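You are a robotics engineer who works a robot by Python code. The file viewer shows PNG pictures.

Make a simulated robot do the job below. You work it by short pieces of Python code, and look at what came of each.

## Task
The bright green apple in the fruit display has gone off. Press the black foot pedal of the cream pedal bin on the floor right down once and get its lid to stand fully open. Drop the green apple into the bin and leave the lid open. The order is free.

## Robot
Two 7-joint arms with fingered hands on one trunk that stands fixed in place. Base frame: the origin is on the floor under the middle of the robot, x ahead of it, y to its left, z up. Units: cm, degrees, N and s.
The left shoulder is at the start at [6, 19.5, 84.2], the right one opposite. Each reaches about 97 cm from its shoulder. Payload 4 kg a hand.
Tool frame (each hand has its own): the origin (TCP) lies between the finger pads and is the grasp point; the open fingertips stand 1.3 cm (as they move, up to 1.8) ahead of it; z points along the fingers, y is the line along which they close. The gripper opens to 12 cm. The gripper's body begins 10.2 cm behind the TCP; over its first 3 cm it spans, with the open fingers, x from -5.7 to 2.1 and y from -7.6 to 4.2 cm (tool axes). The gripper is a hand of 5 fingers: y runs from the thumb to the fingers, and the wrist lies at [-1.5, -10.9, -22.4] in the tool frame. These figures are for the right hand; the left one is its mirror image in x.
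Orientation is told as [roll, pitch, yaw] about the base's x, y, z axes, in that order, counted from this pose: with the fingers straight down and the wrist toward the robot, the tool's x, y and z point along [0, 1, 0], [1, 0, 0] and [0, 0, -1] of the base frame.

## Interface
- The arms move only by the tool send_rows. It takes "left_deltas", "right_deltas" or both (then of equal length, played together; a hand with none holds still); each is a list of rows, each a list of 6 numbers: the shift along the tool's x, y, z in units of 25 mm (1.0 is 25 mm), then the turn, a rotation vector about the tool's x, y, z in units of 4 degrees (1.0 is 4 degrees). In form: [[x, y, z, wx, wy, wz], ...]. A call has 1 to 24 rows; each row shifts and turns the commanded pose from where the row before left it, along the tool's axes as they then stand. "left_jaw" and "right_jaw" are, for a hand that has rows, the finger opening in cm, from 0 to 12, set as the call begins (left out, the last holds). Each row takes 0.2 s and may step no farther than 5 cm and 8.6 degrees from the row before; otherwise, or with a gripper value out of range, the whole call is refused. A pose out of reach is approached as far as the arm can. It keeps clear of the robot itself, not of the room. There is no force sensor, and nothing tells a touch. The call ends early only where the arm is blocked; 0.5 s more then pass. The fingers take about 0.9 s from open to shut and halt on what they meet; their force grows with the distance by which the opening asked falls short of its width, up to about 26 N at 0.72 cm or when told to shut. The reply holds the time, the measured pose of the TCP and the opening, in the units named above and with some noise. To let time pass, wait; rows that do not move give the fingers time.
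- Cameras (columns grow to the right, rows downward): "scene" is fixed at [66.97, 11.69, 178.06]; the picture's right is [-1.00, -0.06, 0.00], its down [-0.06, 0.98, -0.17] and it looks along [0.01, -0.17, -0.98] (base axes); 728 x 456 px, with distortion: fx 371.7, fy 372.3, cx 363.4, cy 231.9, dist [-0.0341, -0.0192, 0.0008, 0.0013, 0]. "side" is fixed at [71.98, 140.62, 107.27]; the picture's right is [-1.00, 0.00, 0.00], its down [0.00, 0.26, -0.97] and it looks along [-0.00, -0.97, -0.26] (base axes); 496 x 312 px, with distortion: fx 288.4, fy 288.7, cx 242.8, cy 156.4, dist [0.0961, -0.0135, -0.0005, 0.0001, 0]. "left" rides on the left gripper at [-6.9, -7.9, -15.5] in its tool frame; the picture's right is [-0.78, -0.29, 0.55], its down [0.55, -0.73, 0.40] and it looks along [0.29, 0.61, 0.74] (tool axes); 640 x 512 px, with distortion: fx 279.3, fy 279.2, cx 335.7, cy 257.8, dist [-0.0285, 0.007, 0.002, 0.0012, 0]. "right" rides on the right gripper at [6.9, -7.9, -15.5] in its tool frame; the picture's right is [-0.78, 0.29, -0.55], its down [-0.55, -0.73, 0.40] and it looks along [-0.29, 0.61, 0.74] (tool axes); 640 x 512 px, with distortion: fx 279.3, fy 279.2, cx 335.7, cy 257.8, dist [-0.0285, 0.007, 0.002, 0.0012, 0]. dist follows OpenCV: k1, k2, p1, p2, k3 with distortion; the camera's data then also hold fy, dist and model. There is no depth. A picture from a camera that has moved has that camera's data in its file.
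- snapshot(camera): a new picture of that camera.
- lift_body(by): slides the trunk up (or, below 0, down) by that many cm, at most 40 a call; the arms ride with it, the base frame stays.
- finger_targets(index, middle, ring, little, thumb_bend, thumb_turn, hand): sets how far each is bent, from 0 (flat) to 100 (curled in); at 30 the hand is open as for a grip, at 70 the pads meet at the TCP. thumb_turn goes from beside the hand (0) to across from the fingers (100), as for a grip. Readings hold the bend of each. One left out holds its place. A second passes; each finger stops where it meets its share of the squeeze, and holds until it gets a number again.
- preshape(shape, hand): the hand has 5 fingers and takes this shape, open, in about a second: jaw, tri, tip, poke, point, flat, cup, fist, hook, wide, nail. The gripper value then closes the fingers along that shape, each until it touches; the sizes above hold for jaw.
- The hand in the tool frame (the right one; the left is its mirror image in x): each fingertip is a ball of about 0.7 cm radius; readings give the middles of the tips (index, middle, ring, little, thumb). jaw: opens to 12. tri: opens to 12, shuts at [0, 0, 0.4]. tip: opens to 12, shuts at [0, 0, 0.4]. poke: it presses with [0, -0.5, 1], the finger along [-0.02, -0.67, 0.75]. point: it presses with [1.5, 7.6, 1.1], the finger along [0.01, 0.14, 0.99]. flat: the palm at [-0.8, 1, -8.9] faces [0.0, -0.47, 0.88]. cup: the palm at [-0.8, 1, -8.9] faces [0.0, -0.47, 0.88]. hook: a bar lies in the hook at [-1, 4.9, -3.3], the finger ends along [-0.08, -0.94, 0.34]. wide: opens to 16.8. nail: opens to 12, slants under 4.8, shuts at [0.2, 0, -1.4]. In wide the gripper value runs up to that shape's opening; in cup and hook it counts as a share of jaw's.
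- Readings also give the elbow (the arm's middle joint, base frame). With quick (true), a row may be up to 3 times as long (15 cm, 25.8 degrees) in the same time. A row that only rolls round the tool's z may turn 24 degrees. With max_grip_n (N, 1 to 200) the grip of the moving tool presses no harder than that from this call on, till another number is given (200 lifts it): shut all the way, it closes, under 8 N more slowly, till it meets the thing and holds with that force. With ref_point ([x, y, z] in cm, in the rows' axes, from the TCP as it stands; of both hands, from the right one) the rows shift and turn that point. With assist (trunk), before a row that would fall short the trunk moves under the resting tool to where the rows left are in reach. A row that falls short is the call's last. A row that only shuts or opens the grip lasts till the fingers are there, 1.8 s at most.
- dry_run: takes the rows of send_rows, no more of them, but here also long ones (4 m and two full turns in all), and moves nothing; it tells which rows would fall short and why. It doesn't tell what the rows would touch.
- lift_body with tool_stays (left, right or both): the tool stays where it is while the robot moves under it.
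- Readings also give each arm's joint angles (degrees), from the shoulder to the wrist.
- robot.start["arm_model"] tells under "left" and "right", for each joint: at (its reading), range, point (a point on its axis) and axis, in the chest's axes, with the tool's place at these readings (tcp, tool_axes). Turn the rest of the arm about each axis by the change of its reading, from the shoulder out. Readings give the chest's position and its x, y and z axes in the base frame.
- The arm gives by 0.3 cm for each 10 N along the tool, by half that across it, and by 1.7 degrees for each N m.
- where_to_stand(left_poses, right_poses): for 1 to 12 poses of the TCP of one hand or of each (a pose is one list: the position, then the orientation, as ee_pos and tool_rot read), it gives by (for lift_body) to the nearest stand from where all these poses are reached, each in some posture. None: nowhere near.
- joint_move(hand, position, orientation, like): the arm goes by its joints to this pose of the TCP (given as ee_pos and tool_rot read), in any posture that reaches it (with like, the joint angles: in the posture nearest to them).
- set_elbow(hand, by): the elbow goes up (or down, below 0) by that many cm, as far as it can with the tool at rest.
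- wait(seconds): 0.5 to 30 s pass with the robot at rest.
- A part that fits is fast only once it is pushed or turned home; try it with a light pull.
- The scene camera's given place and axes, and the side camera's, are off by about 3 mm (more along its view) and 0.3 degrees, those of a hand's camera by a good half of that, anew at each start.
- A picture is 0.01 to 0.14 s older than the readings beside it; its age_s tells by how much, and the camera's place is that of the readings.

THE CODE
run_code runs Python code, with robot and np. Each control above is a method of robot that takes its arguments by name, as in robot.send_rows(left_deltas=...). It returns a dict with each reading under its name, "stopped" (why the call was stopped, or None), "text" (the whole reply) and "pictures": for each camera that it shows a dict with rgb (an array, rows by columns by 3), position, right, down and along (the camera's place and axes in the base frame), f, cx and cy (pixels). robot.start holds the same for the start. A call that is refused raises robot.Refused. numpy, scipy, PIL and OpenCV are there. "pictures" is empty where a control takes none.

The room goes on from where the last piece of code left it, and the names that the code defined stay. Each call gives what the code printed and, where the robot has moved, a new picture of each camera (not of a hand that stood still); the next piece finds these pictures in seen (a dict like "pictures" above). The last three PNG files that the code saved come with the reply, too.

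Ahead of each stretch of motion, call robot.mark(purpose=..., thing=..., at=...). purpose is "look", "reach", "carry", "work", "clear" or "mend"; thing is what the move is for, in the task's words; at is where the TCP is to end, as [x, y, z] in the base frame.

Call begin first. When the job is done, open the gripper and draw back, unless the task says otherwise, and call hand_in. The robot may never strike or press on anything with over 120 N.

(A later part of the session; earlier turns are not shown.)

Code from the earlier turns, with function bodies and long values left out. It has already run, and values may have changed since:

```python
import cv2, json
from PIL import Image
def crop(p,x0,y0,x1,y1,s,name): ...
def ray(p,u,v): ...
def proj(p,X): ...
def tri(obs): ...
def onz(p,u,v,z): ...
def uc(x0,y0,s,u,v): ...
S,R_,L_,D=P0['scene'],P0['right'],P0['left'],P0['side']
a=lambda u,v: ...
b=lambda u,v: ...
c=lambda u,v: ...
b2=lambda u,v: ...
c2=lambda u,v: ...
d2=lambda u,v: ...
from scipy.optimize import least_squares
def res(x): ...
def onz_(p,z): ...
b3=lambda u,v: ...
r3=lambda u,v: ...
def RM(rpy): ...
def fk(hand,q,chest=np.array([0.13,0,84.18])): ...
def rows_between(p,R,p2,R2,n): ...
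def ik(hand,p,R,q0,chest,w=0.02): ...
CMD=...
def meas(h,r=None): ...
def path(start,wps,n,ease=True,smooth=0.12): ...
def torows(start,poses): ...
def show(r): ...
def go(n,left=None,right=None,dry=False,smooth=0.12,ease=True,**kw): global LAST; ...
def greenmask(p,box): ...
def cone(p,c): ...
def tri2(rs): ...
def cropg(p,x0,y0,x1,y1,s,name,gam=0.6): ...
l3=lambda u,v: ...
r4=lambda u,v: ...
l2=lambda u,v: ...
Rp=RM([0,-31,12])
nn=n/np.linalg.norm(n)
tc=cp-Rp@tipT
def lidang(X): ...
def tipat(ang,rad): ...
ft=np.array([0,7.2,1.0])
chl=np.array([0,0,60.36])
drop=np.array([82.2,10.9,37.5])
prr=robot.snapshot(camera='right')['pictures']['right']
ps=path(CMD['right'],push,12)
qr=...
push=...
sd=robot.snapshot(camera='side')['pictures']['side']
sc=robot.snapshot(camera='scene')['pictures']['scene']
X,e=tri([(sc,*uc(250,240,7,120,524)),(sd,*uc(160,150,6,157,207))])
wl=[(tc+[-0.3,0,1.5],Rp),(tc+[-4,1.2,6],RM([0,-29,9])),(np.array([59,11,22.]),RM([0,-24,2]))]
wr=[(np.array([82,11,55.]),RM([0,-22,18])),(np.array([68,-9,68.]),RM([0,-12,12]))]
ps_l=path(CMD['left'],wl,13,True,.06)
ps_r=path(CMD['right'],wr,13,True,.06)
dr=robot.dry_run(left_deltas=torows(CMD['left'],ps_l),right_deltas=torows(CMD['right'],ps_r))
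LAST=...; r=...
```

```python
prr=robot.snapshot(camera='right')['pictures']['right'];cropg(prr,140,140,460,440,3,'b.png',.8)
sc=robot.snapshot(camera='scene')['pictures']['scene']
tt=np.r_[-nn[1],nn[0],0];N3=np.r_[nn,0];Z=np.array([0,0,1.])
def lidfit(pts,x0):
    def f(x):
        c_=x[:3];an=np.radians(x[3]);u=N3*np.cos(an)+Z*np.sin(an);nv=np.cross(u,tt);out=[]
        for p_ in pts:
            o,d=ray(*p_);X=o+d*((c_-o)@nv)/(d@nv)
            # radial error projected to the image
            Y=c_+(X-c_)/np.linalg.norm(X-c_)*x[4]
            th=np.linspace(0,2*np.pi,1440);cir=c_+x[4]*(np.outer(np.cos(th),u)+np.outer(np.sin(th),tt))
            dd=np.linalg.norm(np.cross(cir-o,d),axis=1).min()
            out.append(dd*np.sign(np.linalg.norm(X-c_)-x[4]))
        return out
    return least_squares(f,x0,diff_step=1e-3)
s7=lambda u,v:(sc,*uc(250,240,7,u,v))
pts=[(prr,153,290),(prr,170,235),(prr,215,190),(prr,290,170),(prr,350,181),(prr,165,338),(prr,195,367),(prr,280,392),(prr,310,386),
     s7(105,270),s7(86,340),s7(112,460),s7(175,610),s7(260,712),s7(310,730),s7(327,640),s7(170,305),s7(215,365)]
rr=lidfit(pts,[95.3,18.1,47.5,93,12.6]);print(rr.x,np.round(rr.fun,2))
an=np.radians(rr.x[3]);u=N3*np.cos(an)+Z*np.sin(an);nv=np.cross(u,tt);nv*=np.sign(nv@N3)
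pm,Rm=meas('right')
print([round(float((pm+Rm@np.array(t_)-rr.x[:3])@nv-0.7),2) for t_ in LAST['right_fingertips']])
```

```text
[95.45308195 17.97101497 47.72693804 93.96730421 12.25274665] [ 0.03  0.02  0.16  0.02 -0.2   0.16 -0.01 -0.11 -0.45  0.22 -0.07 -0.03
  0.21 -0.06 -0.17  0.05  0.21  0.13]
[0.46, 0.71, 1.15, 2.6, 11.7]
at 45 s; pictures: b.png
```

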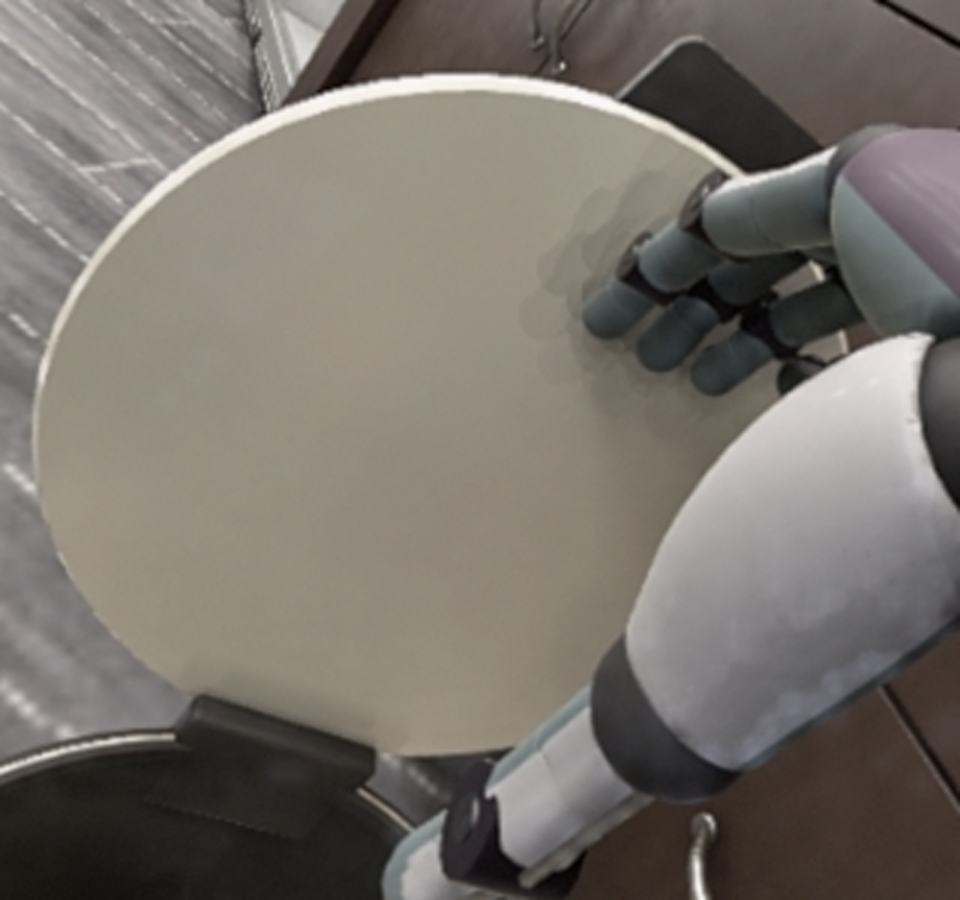

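```python
def lidpose(ang,pitch,rad=20.5,yaw=19): R=RM([0,pitch,yaw]);return (tipat(ang,rad)-R@ft,R)
w=[lidpose(92.7,-33)]
robot.mark(purpose='work',thing='lid of the pedal bin',at=w[-1][0].tolist())
sd0=robot.snapshot(camera='side')['pictures']['side']
r=go(3,right=w,ease=False);print(r['right_fingertips'],w[0][0])
sd=robot.snapshot(camera='side')['pictures']['side'];cropg(sd,160,150,310,312,6,'c.png',.8)
sc=robot.snapshot(camera='scene')['pictures']['scene'];cropg(sc,250,240,390,360,7,'a.png',.8)
prr=robot.snapshot(camera='right')['pictures']['right'];cropg(prr,140,140,460,440,3,'b.png',.8)
```

```text
right max step 0.51 1.0
stopped None
t 46.2
left_ee_pos [70.79, 4.5, 2.76]
left_tool_rot [-0.1, -32.1, 11.8]
left_opening 0.02
left_bend [71.0, 93.0, 95.0, 96.0, 100.0, 100.0]
left_joint angles [-11.9, 108.0, -3.9, 54.5, 34.9, -57.6, -27.3]
left_elbow [37.98, 8.51, 49.13]
right_ee_pos [90.02, 16.51, 52.06]
right_tool_rot [0.3, -34.1, 19.1]
right_opening 10.9
right_bend [35.0, 32.0, 30.0, 31.0, 35.0, 98.0]
right_joint angles [-41.0, 85.8, -53.6, 46.3, -45.6, -9.0, 81.3]
right_elbow [34.66, 0.04, 67.77]
chest position [-0.02, -0.05, 60.27]
[[0.58, 5.98, 0.62], [-1.12, 6.35, 0.55], [-2.64, 6.86, 0.0], [-4.35, 6.62, -1.75], [-0.03, -6.67, 0.1]] [89.9040024  16.47678547 51.69451195]
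at 48 s; pictures: scene, right, side, c.png, a.png, b.png
```

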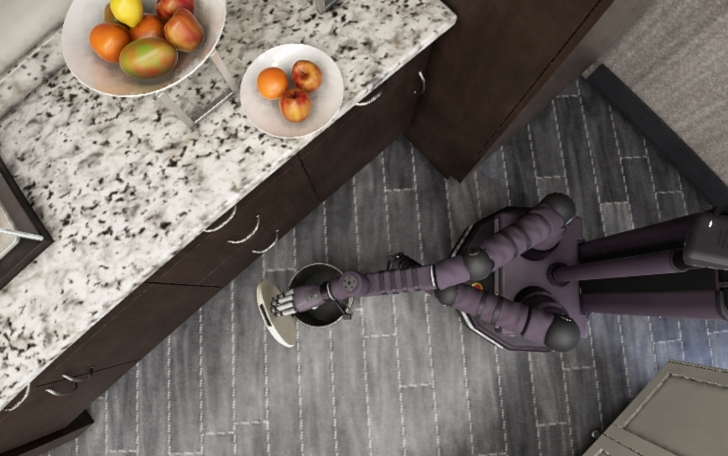

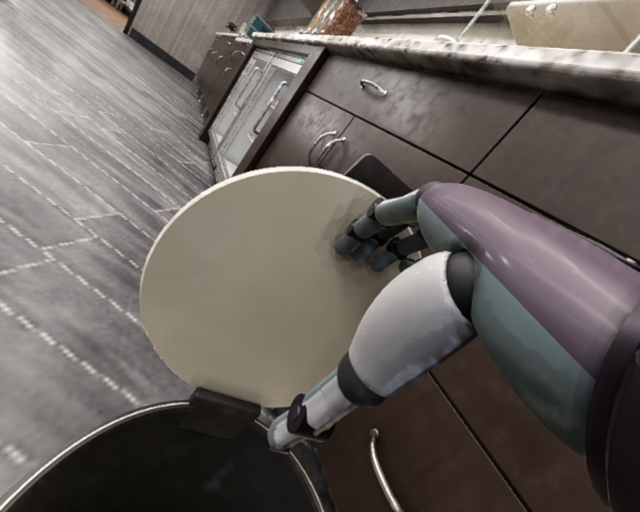

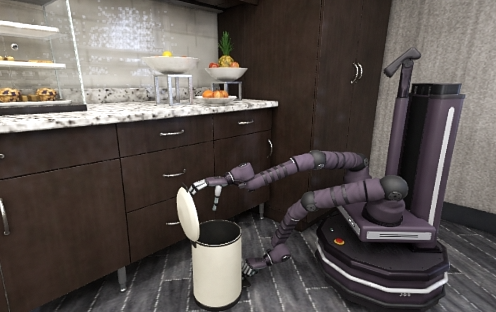

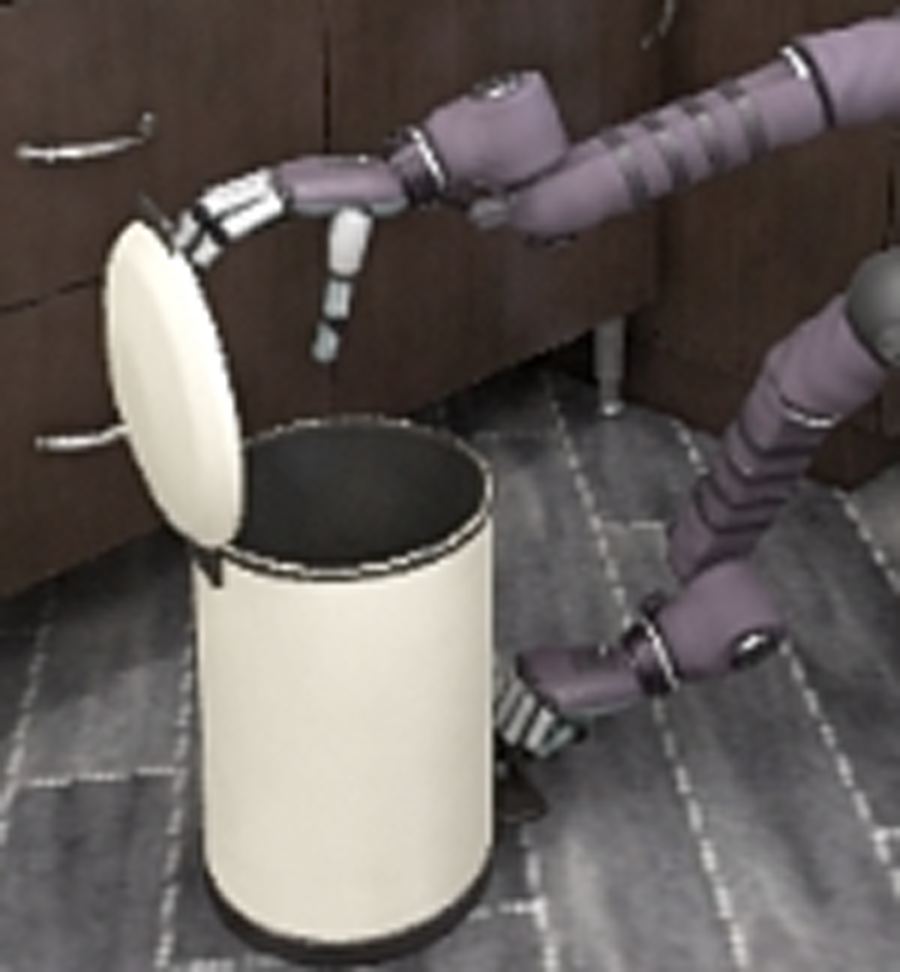

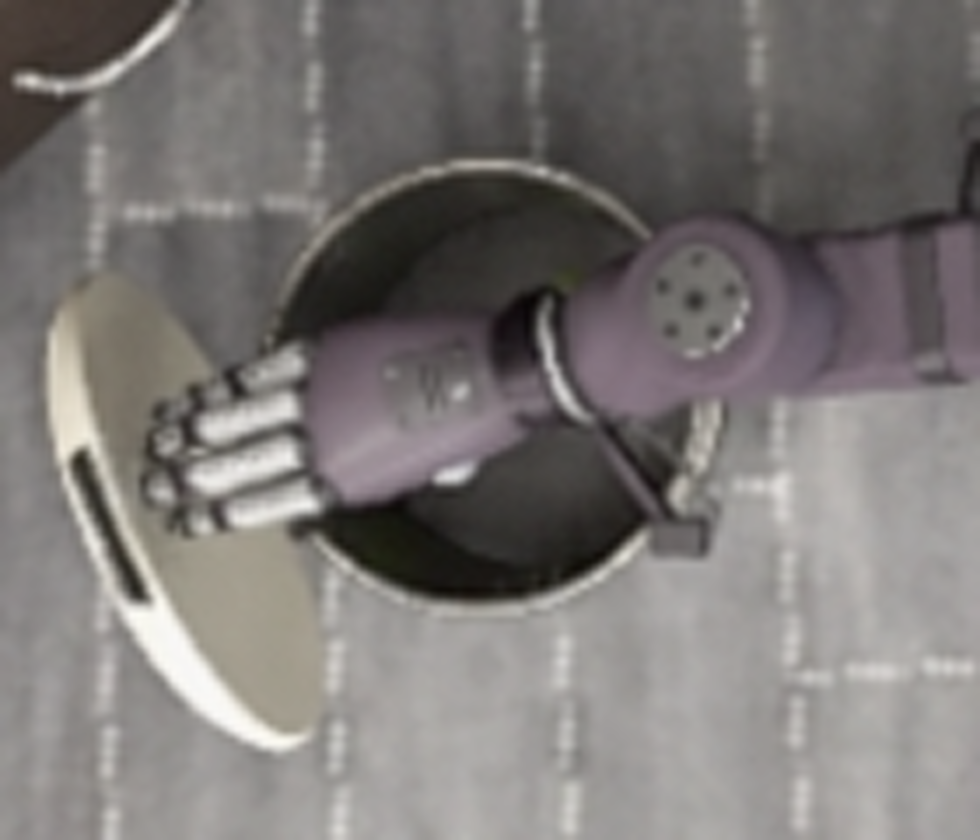

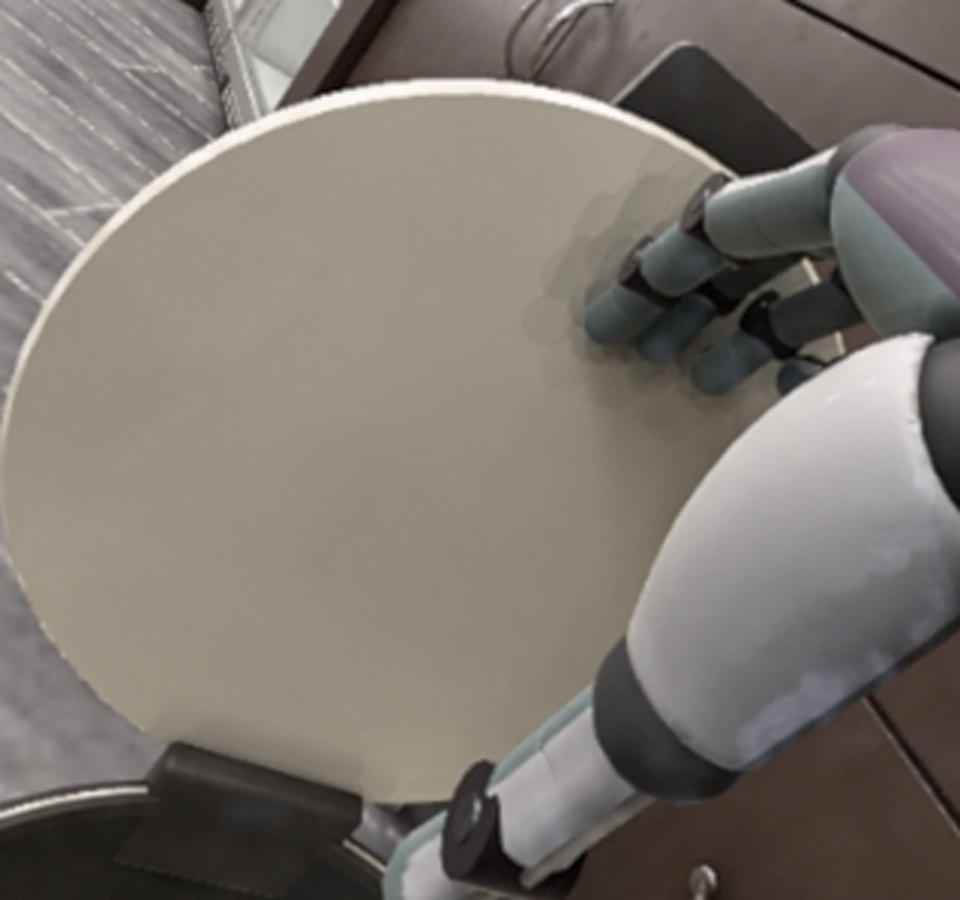

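```python
wl=[(tc+[-0.3,0,1.5],Rp),(tc+[-4,1.2,6],RM([0,-29,9])),(np.array([59,11,22.]),RM([0,-24,2]))]
w0=lidpose(86,-28)
ps_r=path(CMD['right'],[w0],3,False)+path(w0,[(np.array([82,11,55.]),RM([0,-18,18])),(np.array([68,-9,68.]),RM([0,-8,12]))],13,True,.08)
ps_l=[CMD['left']]*3+path(CMD['left'],wl,13,True,.06)
rl,rr_=torows(CMD['left'],ps_l),torows(CMD['right'],ps_r)
dr=robot.dry_run(left_deltas=rl,right_deltas=rr_);print(dr['text'])
if 'every row is in reach' in dr['text']:
    robot.mark(purpose='clear',thing='black foot pedal and lid',at=[59,11,22])
    r=robot.send_rows(left_deltas=rl,right_deltas=rr_);LAST=r;show(r)
    CMD['left']=ps_l[-1];CMD['right']=ps_r[-1]
    if not r['stopped']:
        r=robot.preshape(shape='jaw',hand='left');LAST=r;print(r['left_opening'],r['left_bend'])
```

```text
every row is in reach
left fingertips at the last pose, as now bent (base frame): [[59.4, 10.9, 21.4], [56.1, 11.6, 26.6], [55.4, 13.2, 27.4], [54.9, 14.5, 28.0], [57.5, 10.2, 26.3]]
right fingertips at the last pose, as now bent (base frame): [[74.5, -6.9, 68.3], [74.9, -8.5, 68.4], [75.2, -10.1, 68.8], [75.2, -11.8, 70.5], [61.6, -10.3, 66.8]]
stopped None
t 54.0
left_ee_pos [59.14, 11.02, 21.81]
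left_tool_rot [0.3, -24.2, 1.7]
left_opening 0.02
left_bend [71.0, 93.0, 95.0, 96.0, 100.0, 100.0]
left_joint angles [-19.4, 66.9, -9.4, 117.4, 23.1, -63.9, -12.1]
left_elbow [38.45, 13.11, 73.33]
right_ee_pos [68.29, -8.77, 67.8]
right_tool_rot [0.1, -8.5, 12.1]
right_opening 11.24
right_bend [30.0, 30.0, 30.0, 31.0, 36.0, 97.0]
right_joint angles [-13.9, 19.5, 11.0, 96.2, -49.1, 33.7, 37.1]
right_elbow [20.59, -26.19, 91.56]
chest position [0.12, 0.1, 60.13]
10.57 [31.0, 37.0, 36.0, 37.0, 36.0, 99.0]
at 55 s; pictures: scene, right, left, side
```

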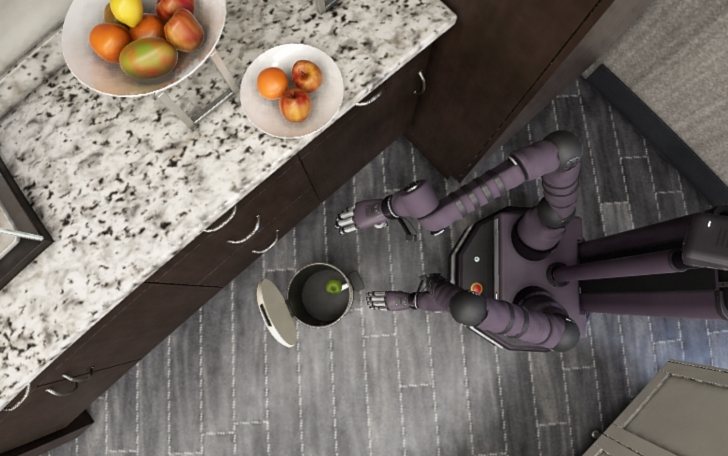

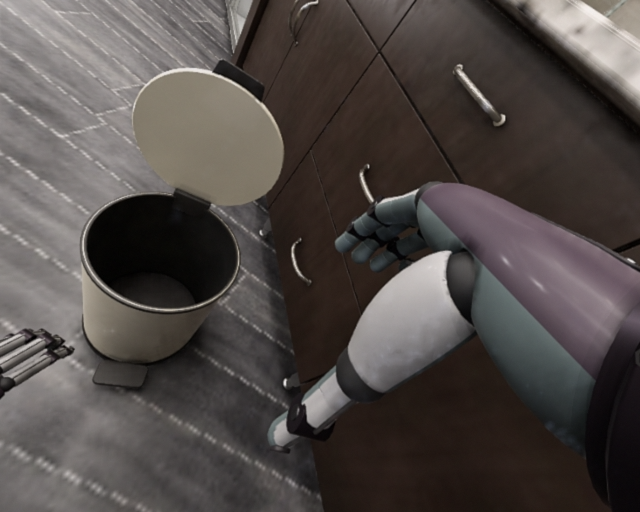

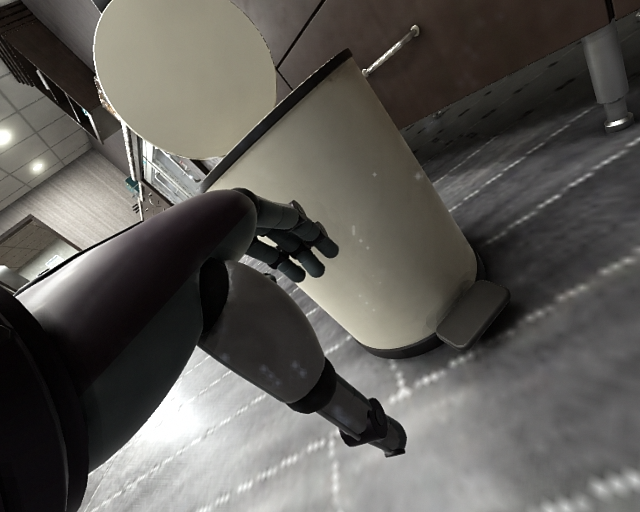

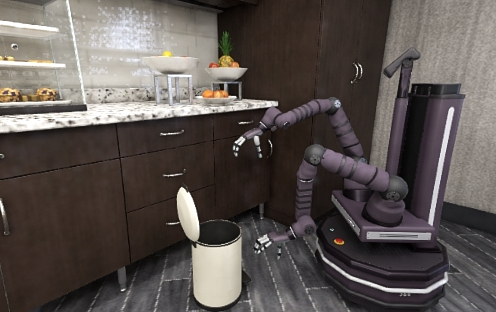

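```python
r=robot.wait(seconds=3)
sd=robot.snapshot(camera='side')['pictures']['side'];sc=robot.snapshot(camera='scene')['pictures']['scene']
up=lambda im,s:cv2.resize(im,None,fx=s,fy=s,interpolation=cv2.INTER_CUBIC)
Image.fromarray(np.hstack([up(sd0['rgb'][170:312,165:265],5),up(sd['rgb'][170:312,165:265],5)])).save('a.png')
Image.fromarray(np.hstack([up(S['rgb'][0:350,50:400],2),up(sc['rgb'][0:350,50:400],2)])).save('b.png')
print(r['left_opening'],r['right_opening'])
```

```text
11.32 11.24
at 61 s; pictures: scene, left, side, a.png, b.png
```

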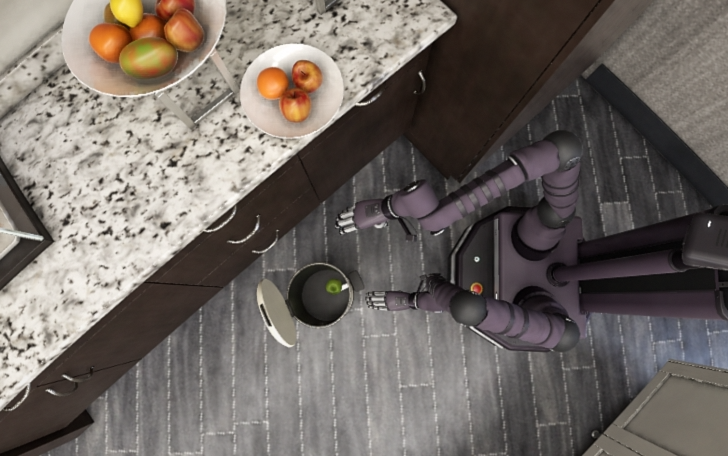

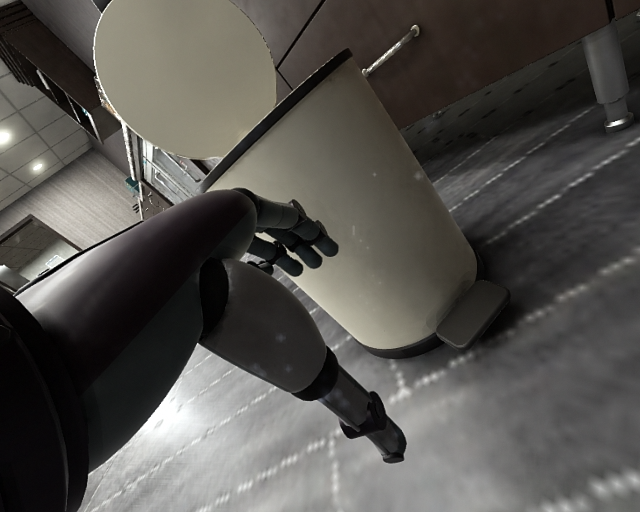

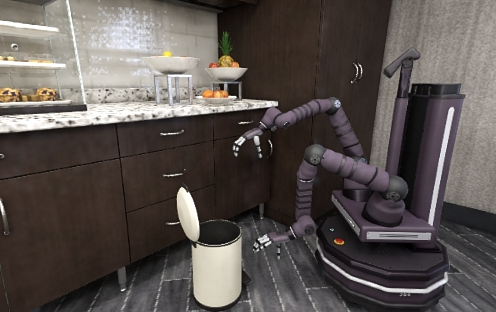

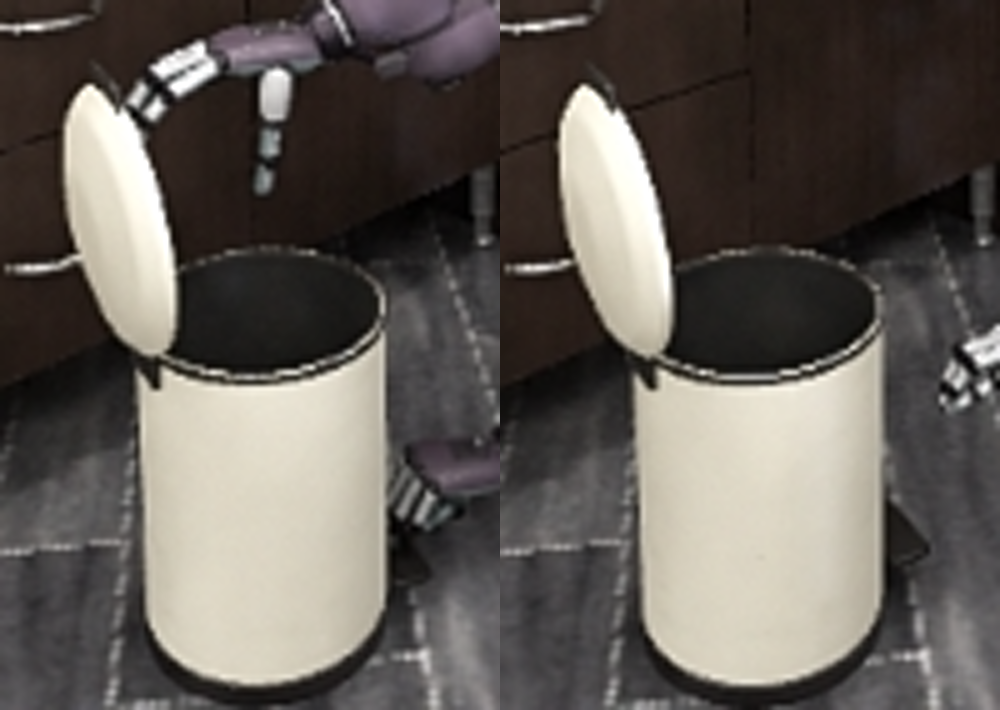

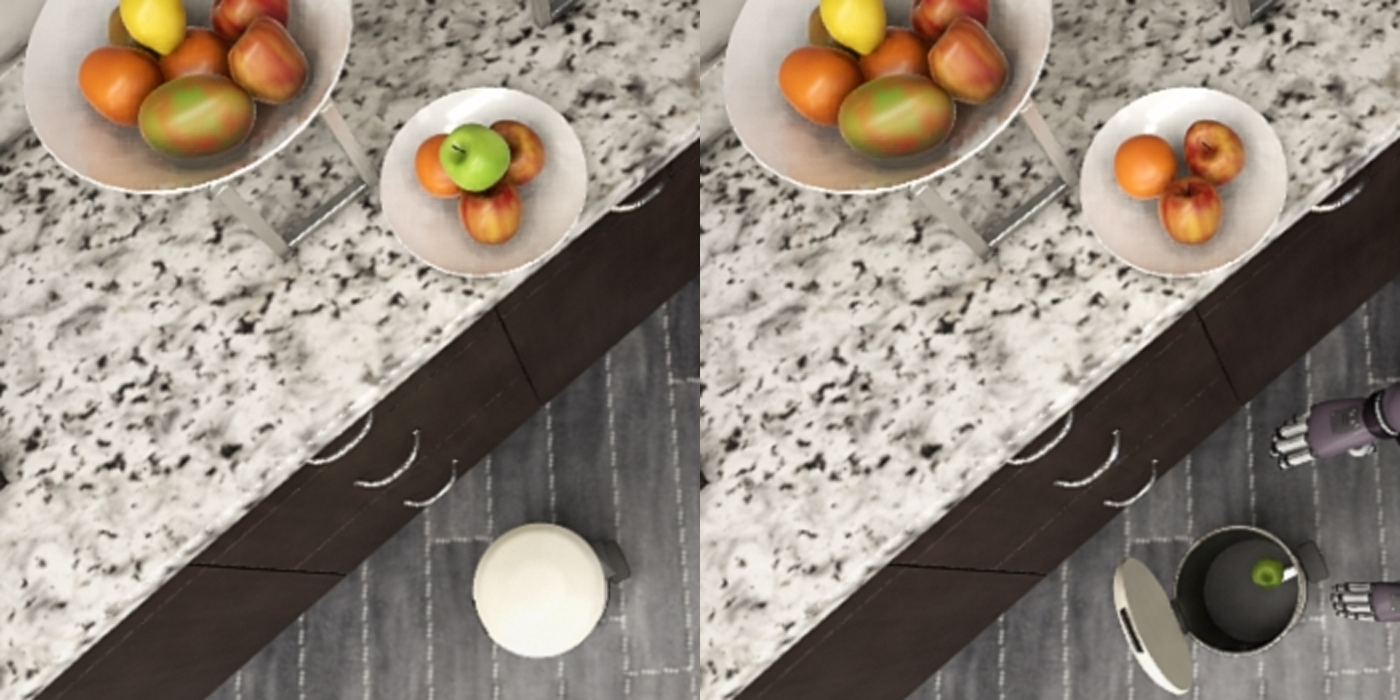

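Request:
hand_in()

```text
Handed in.
```

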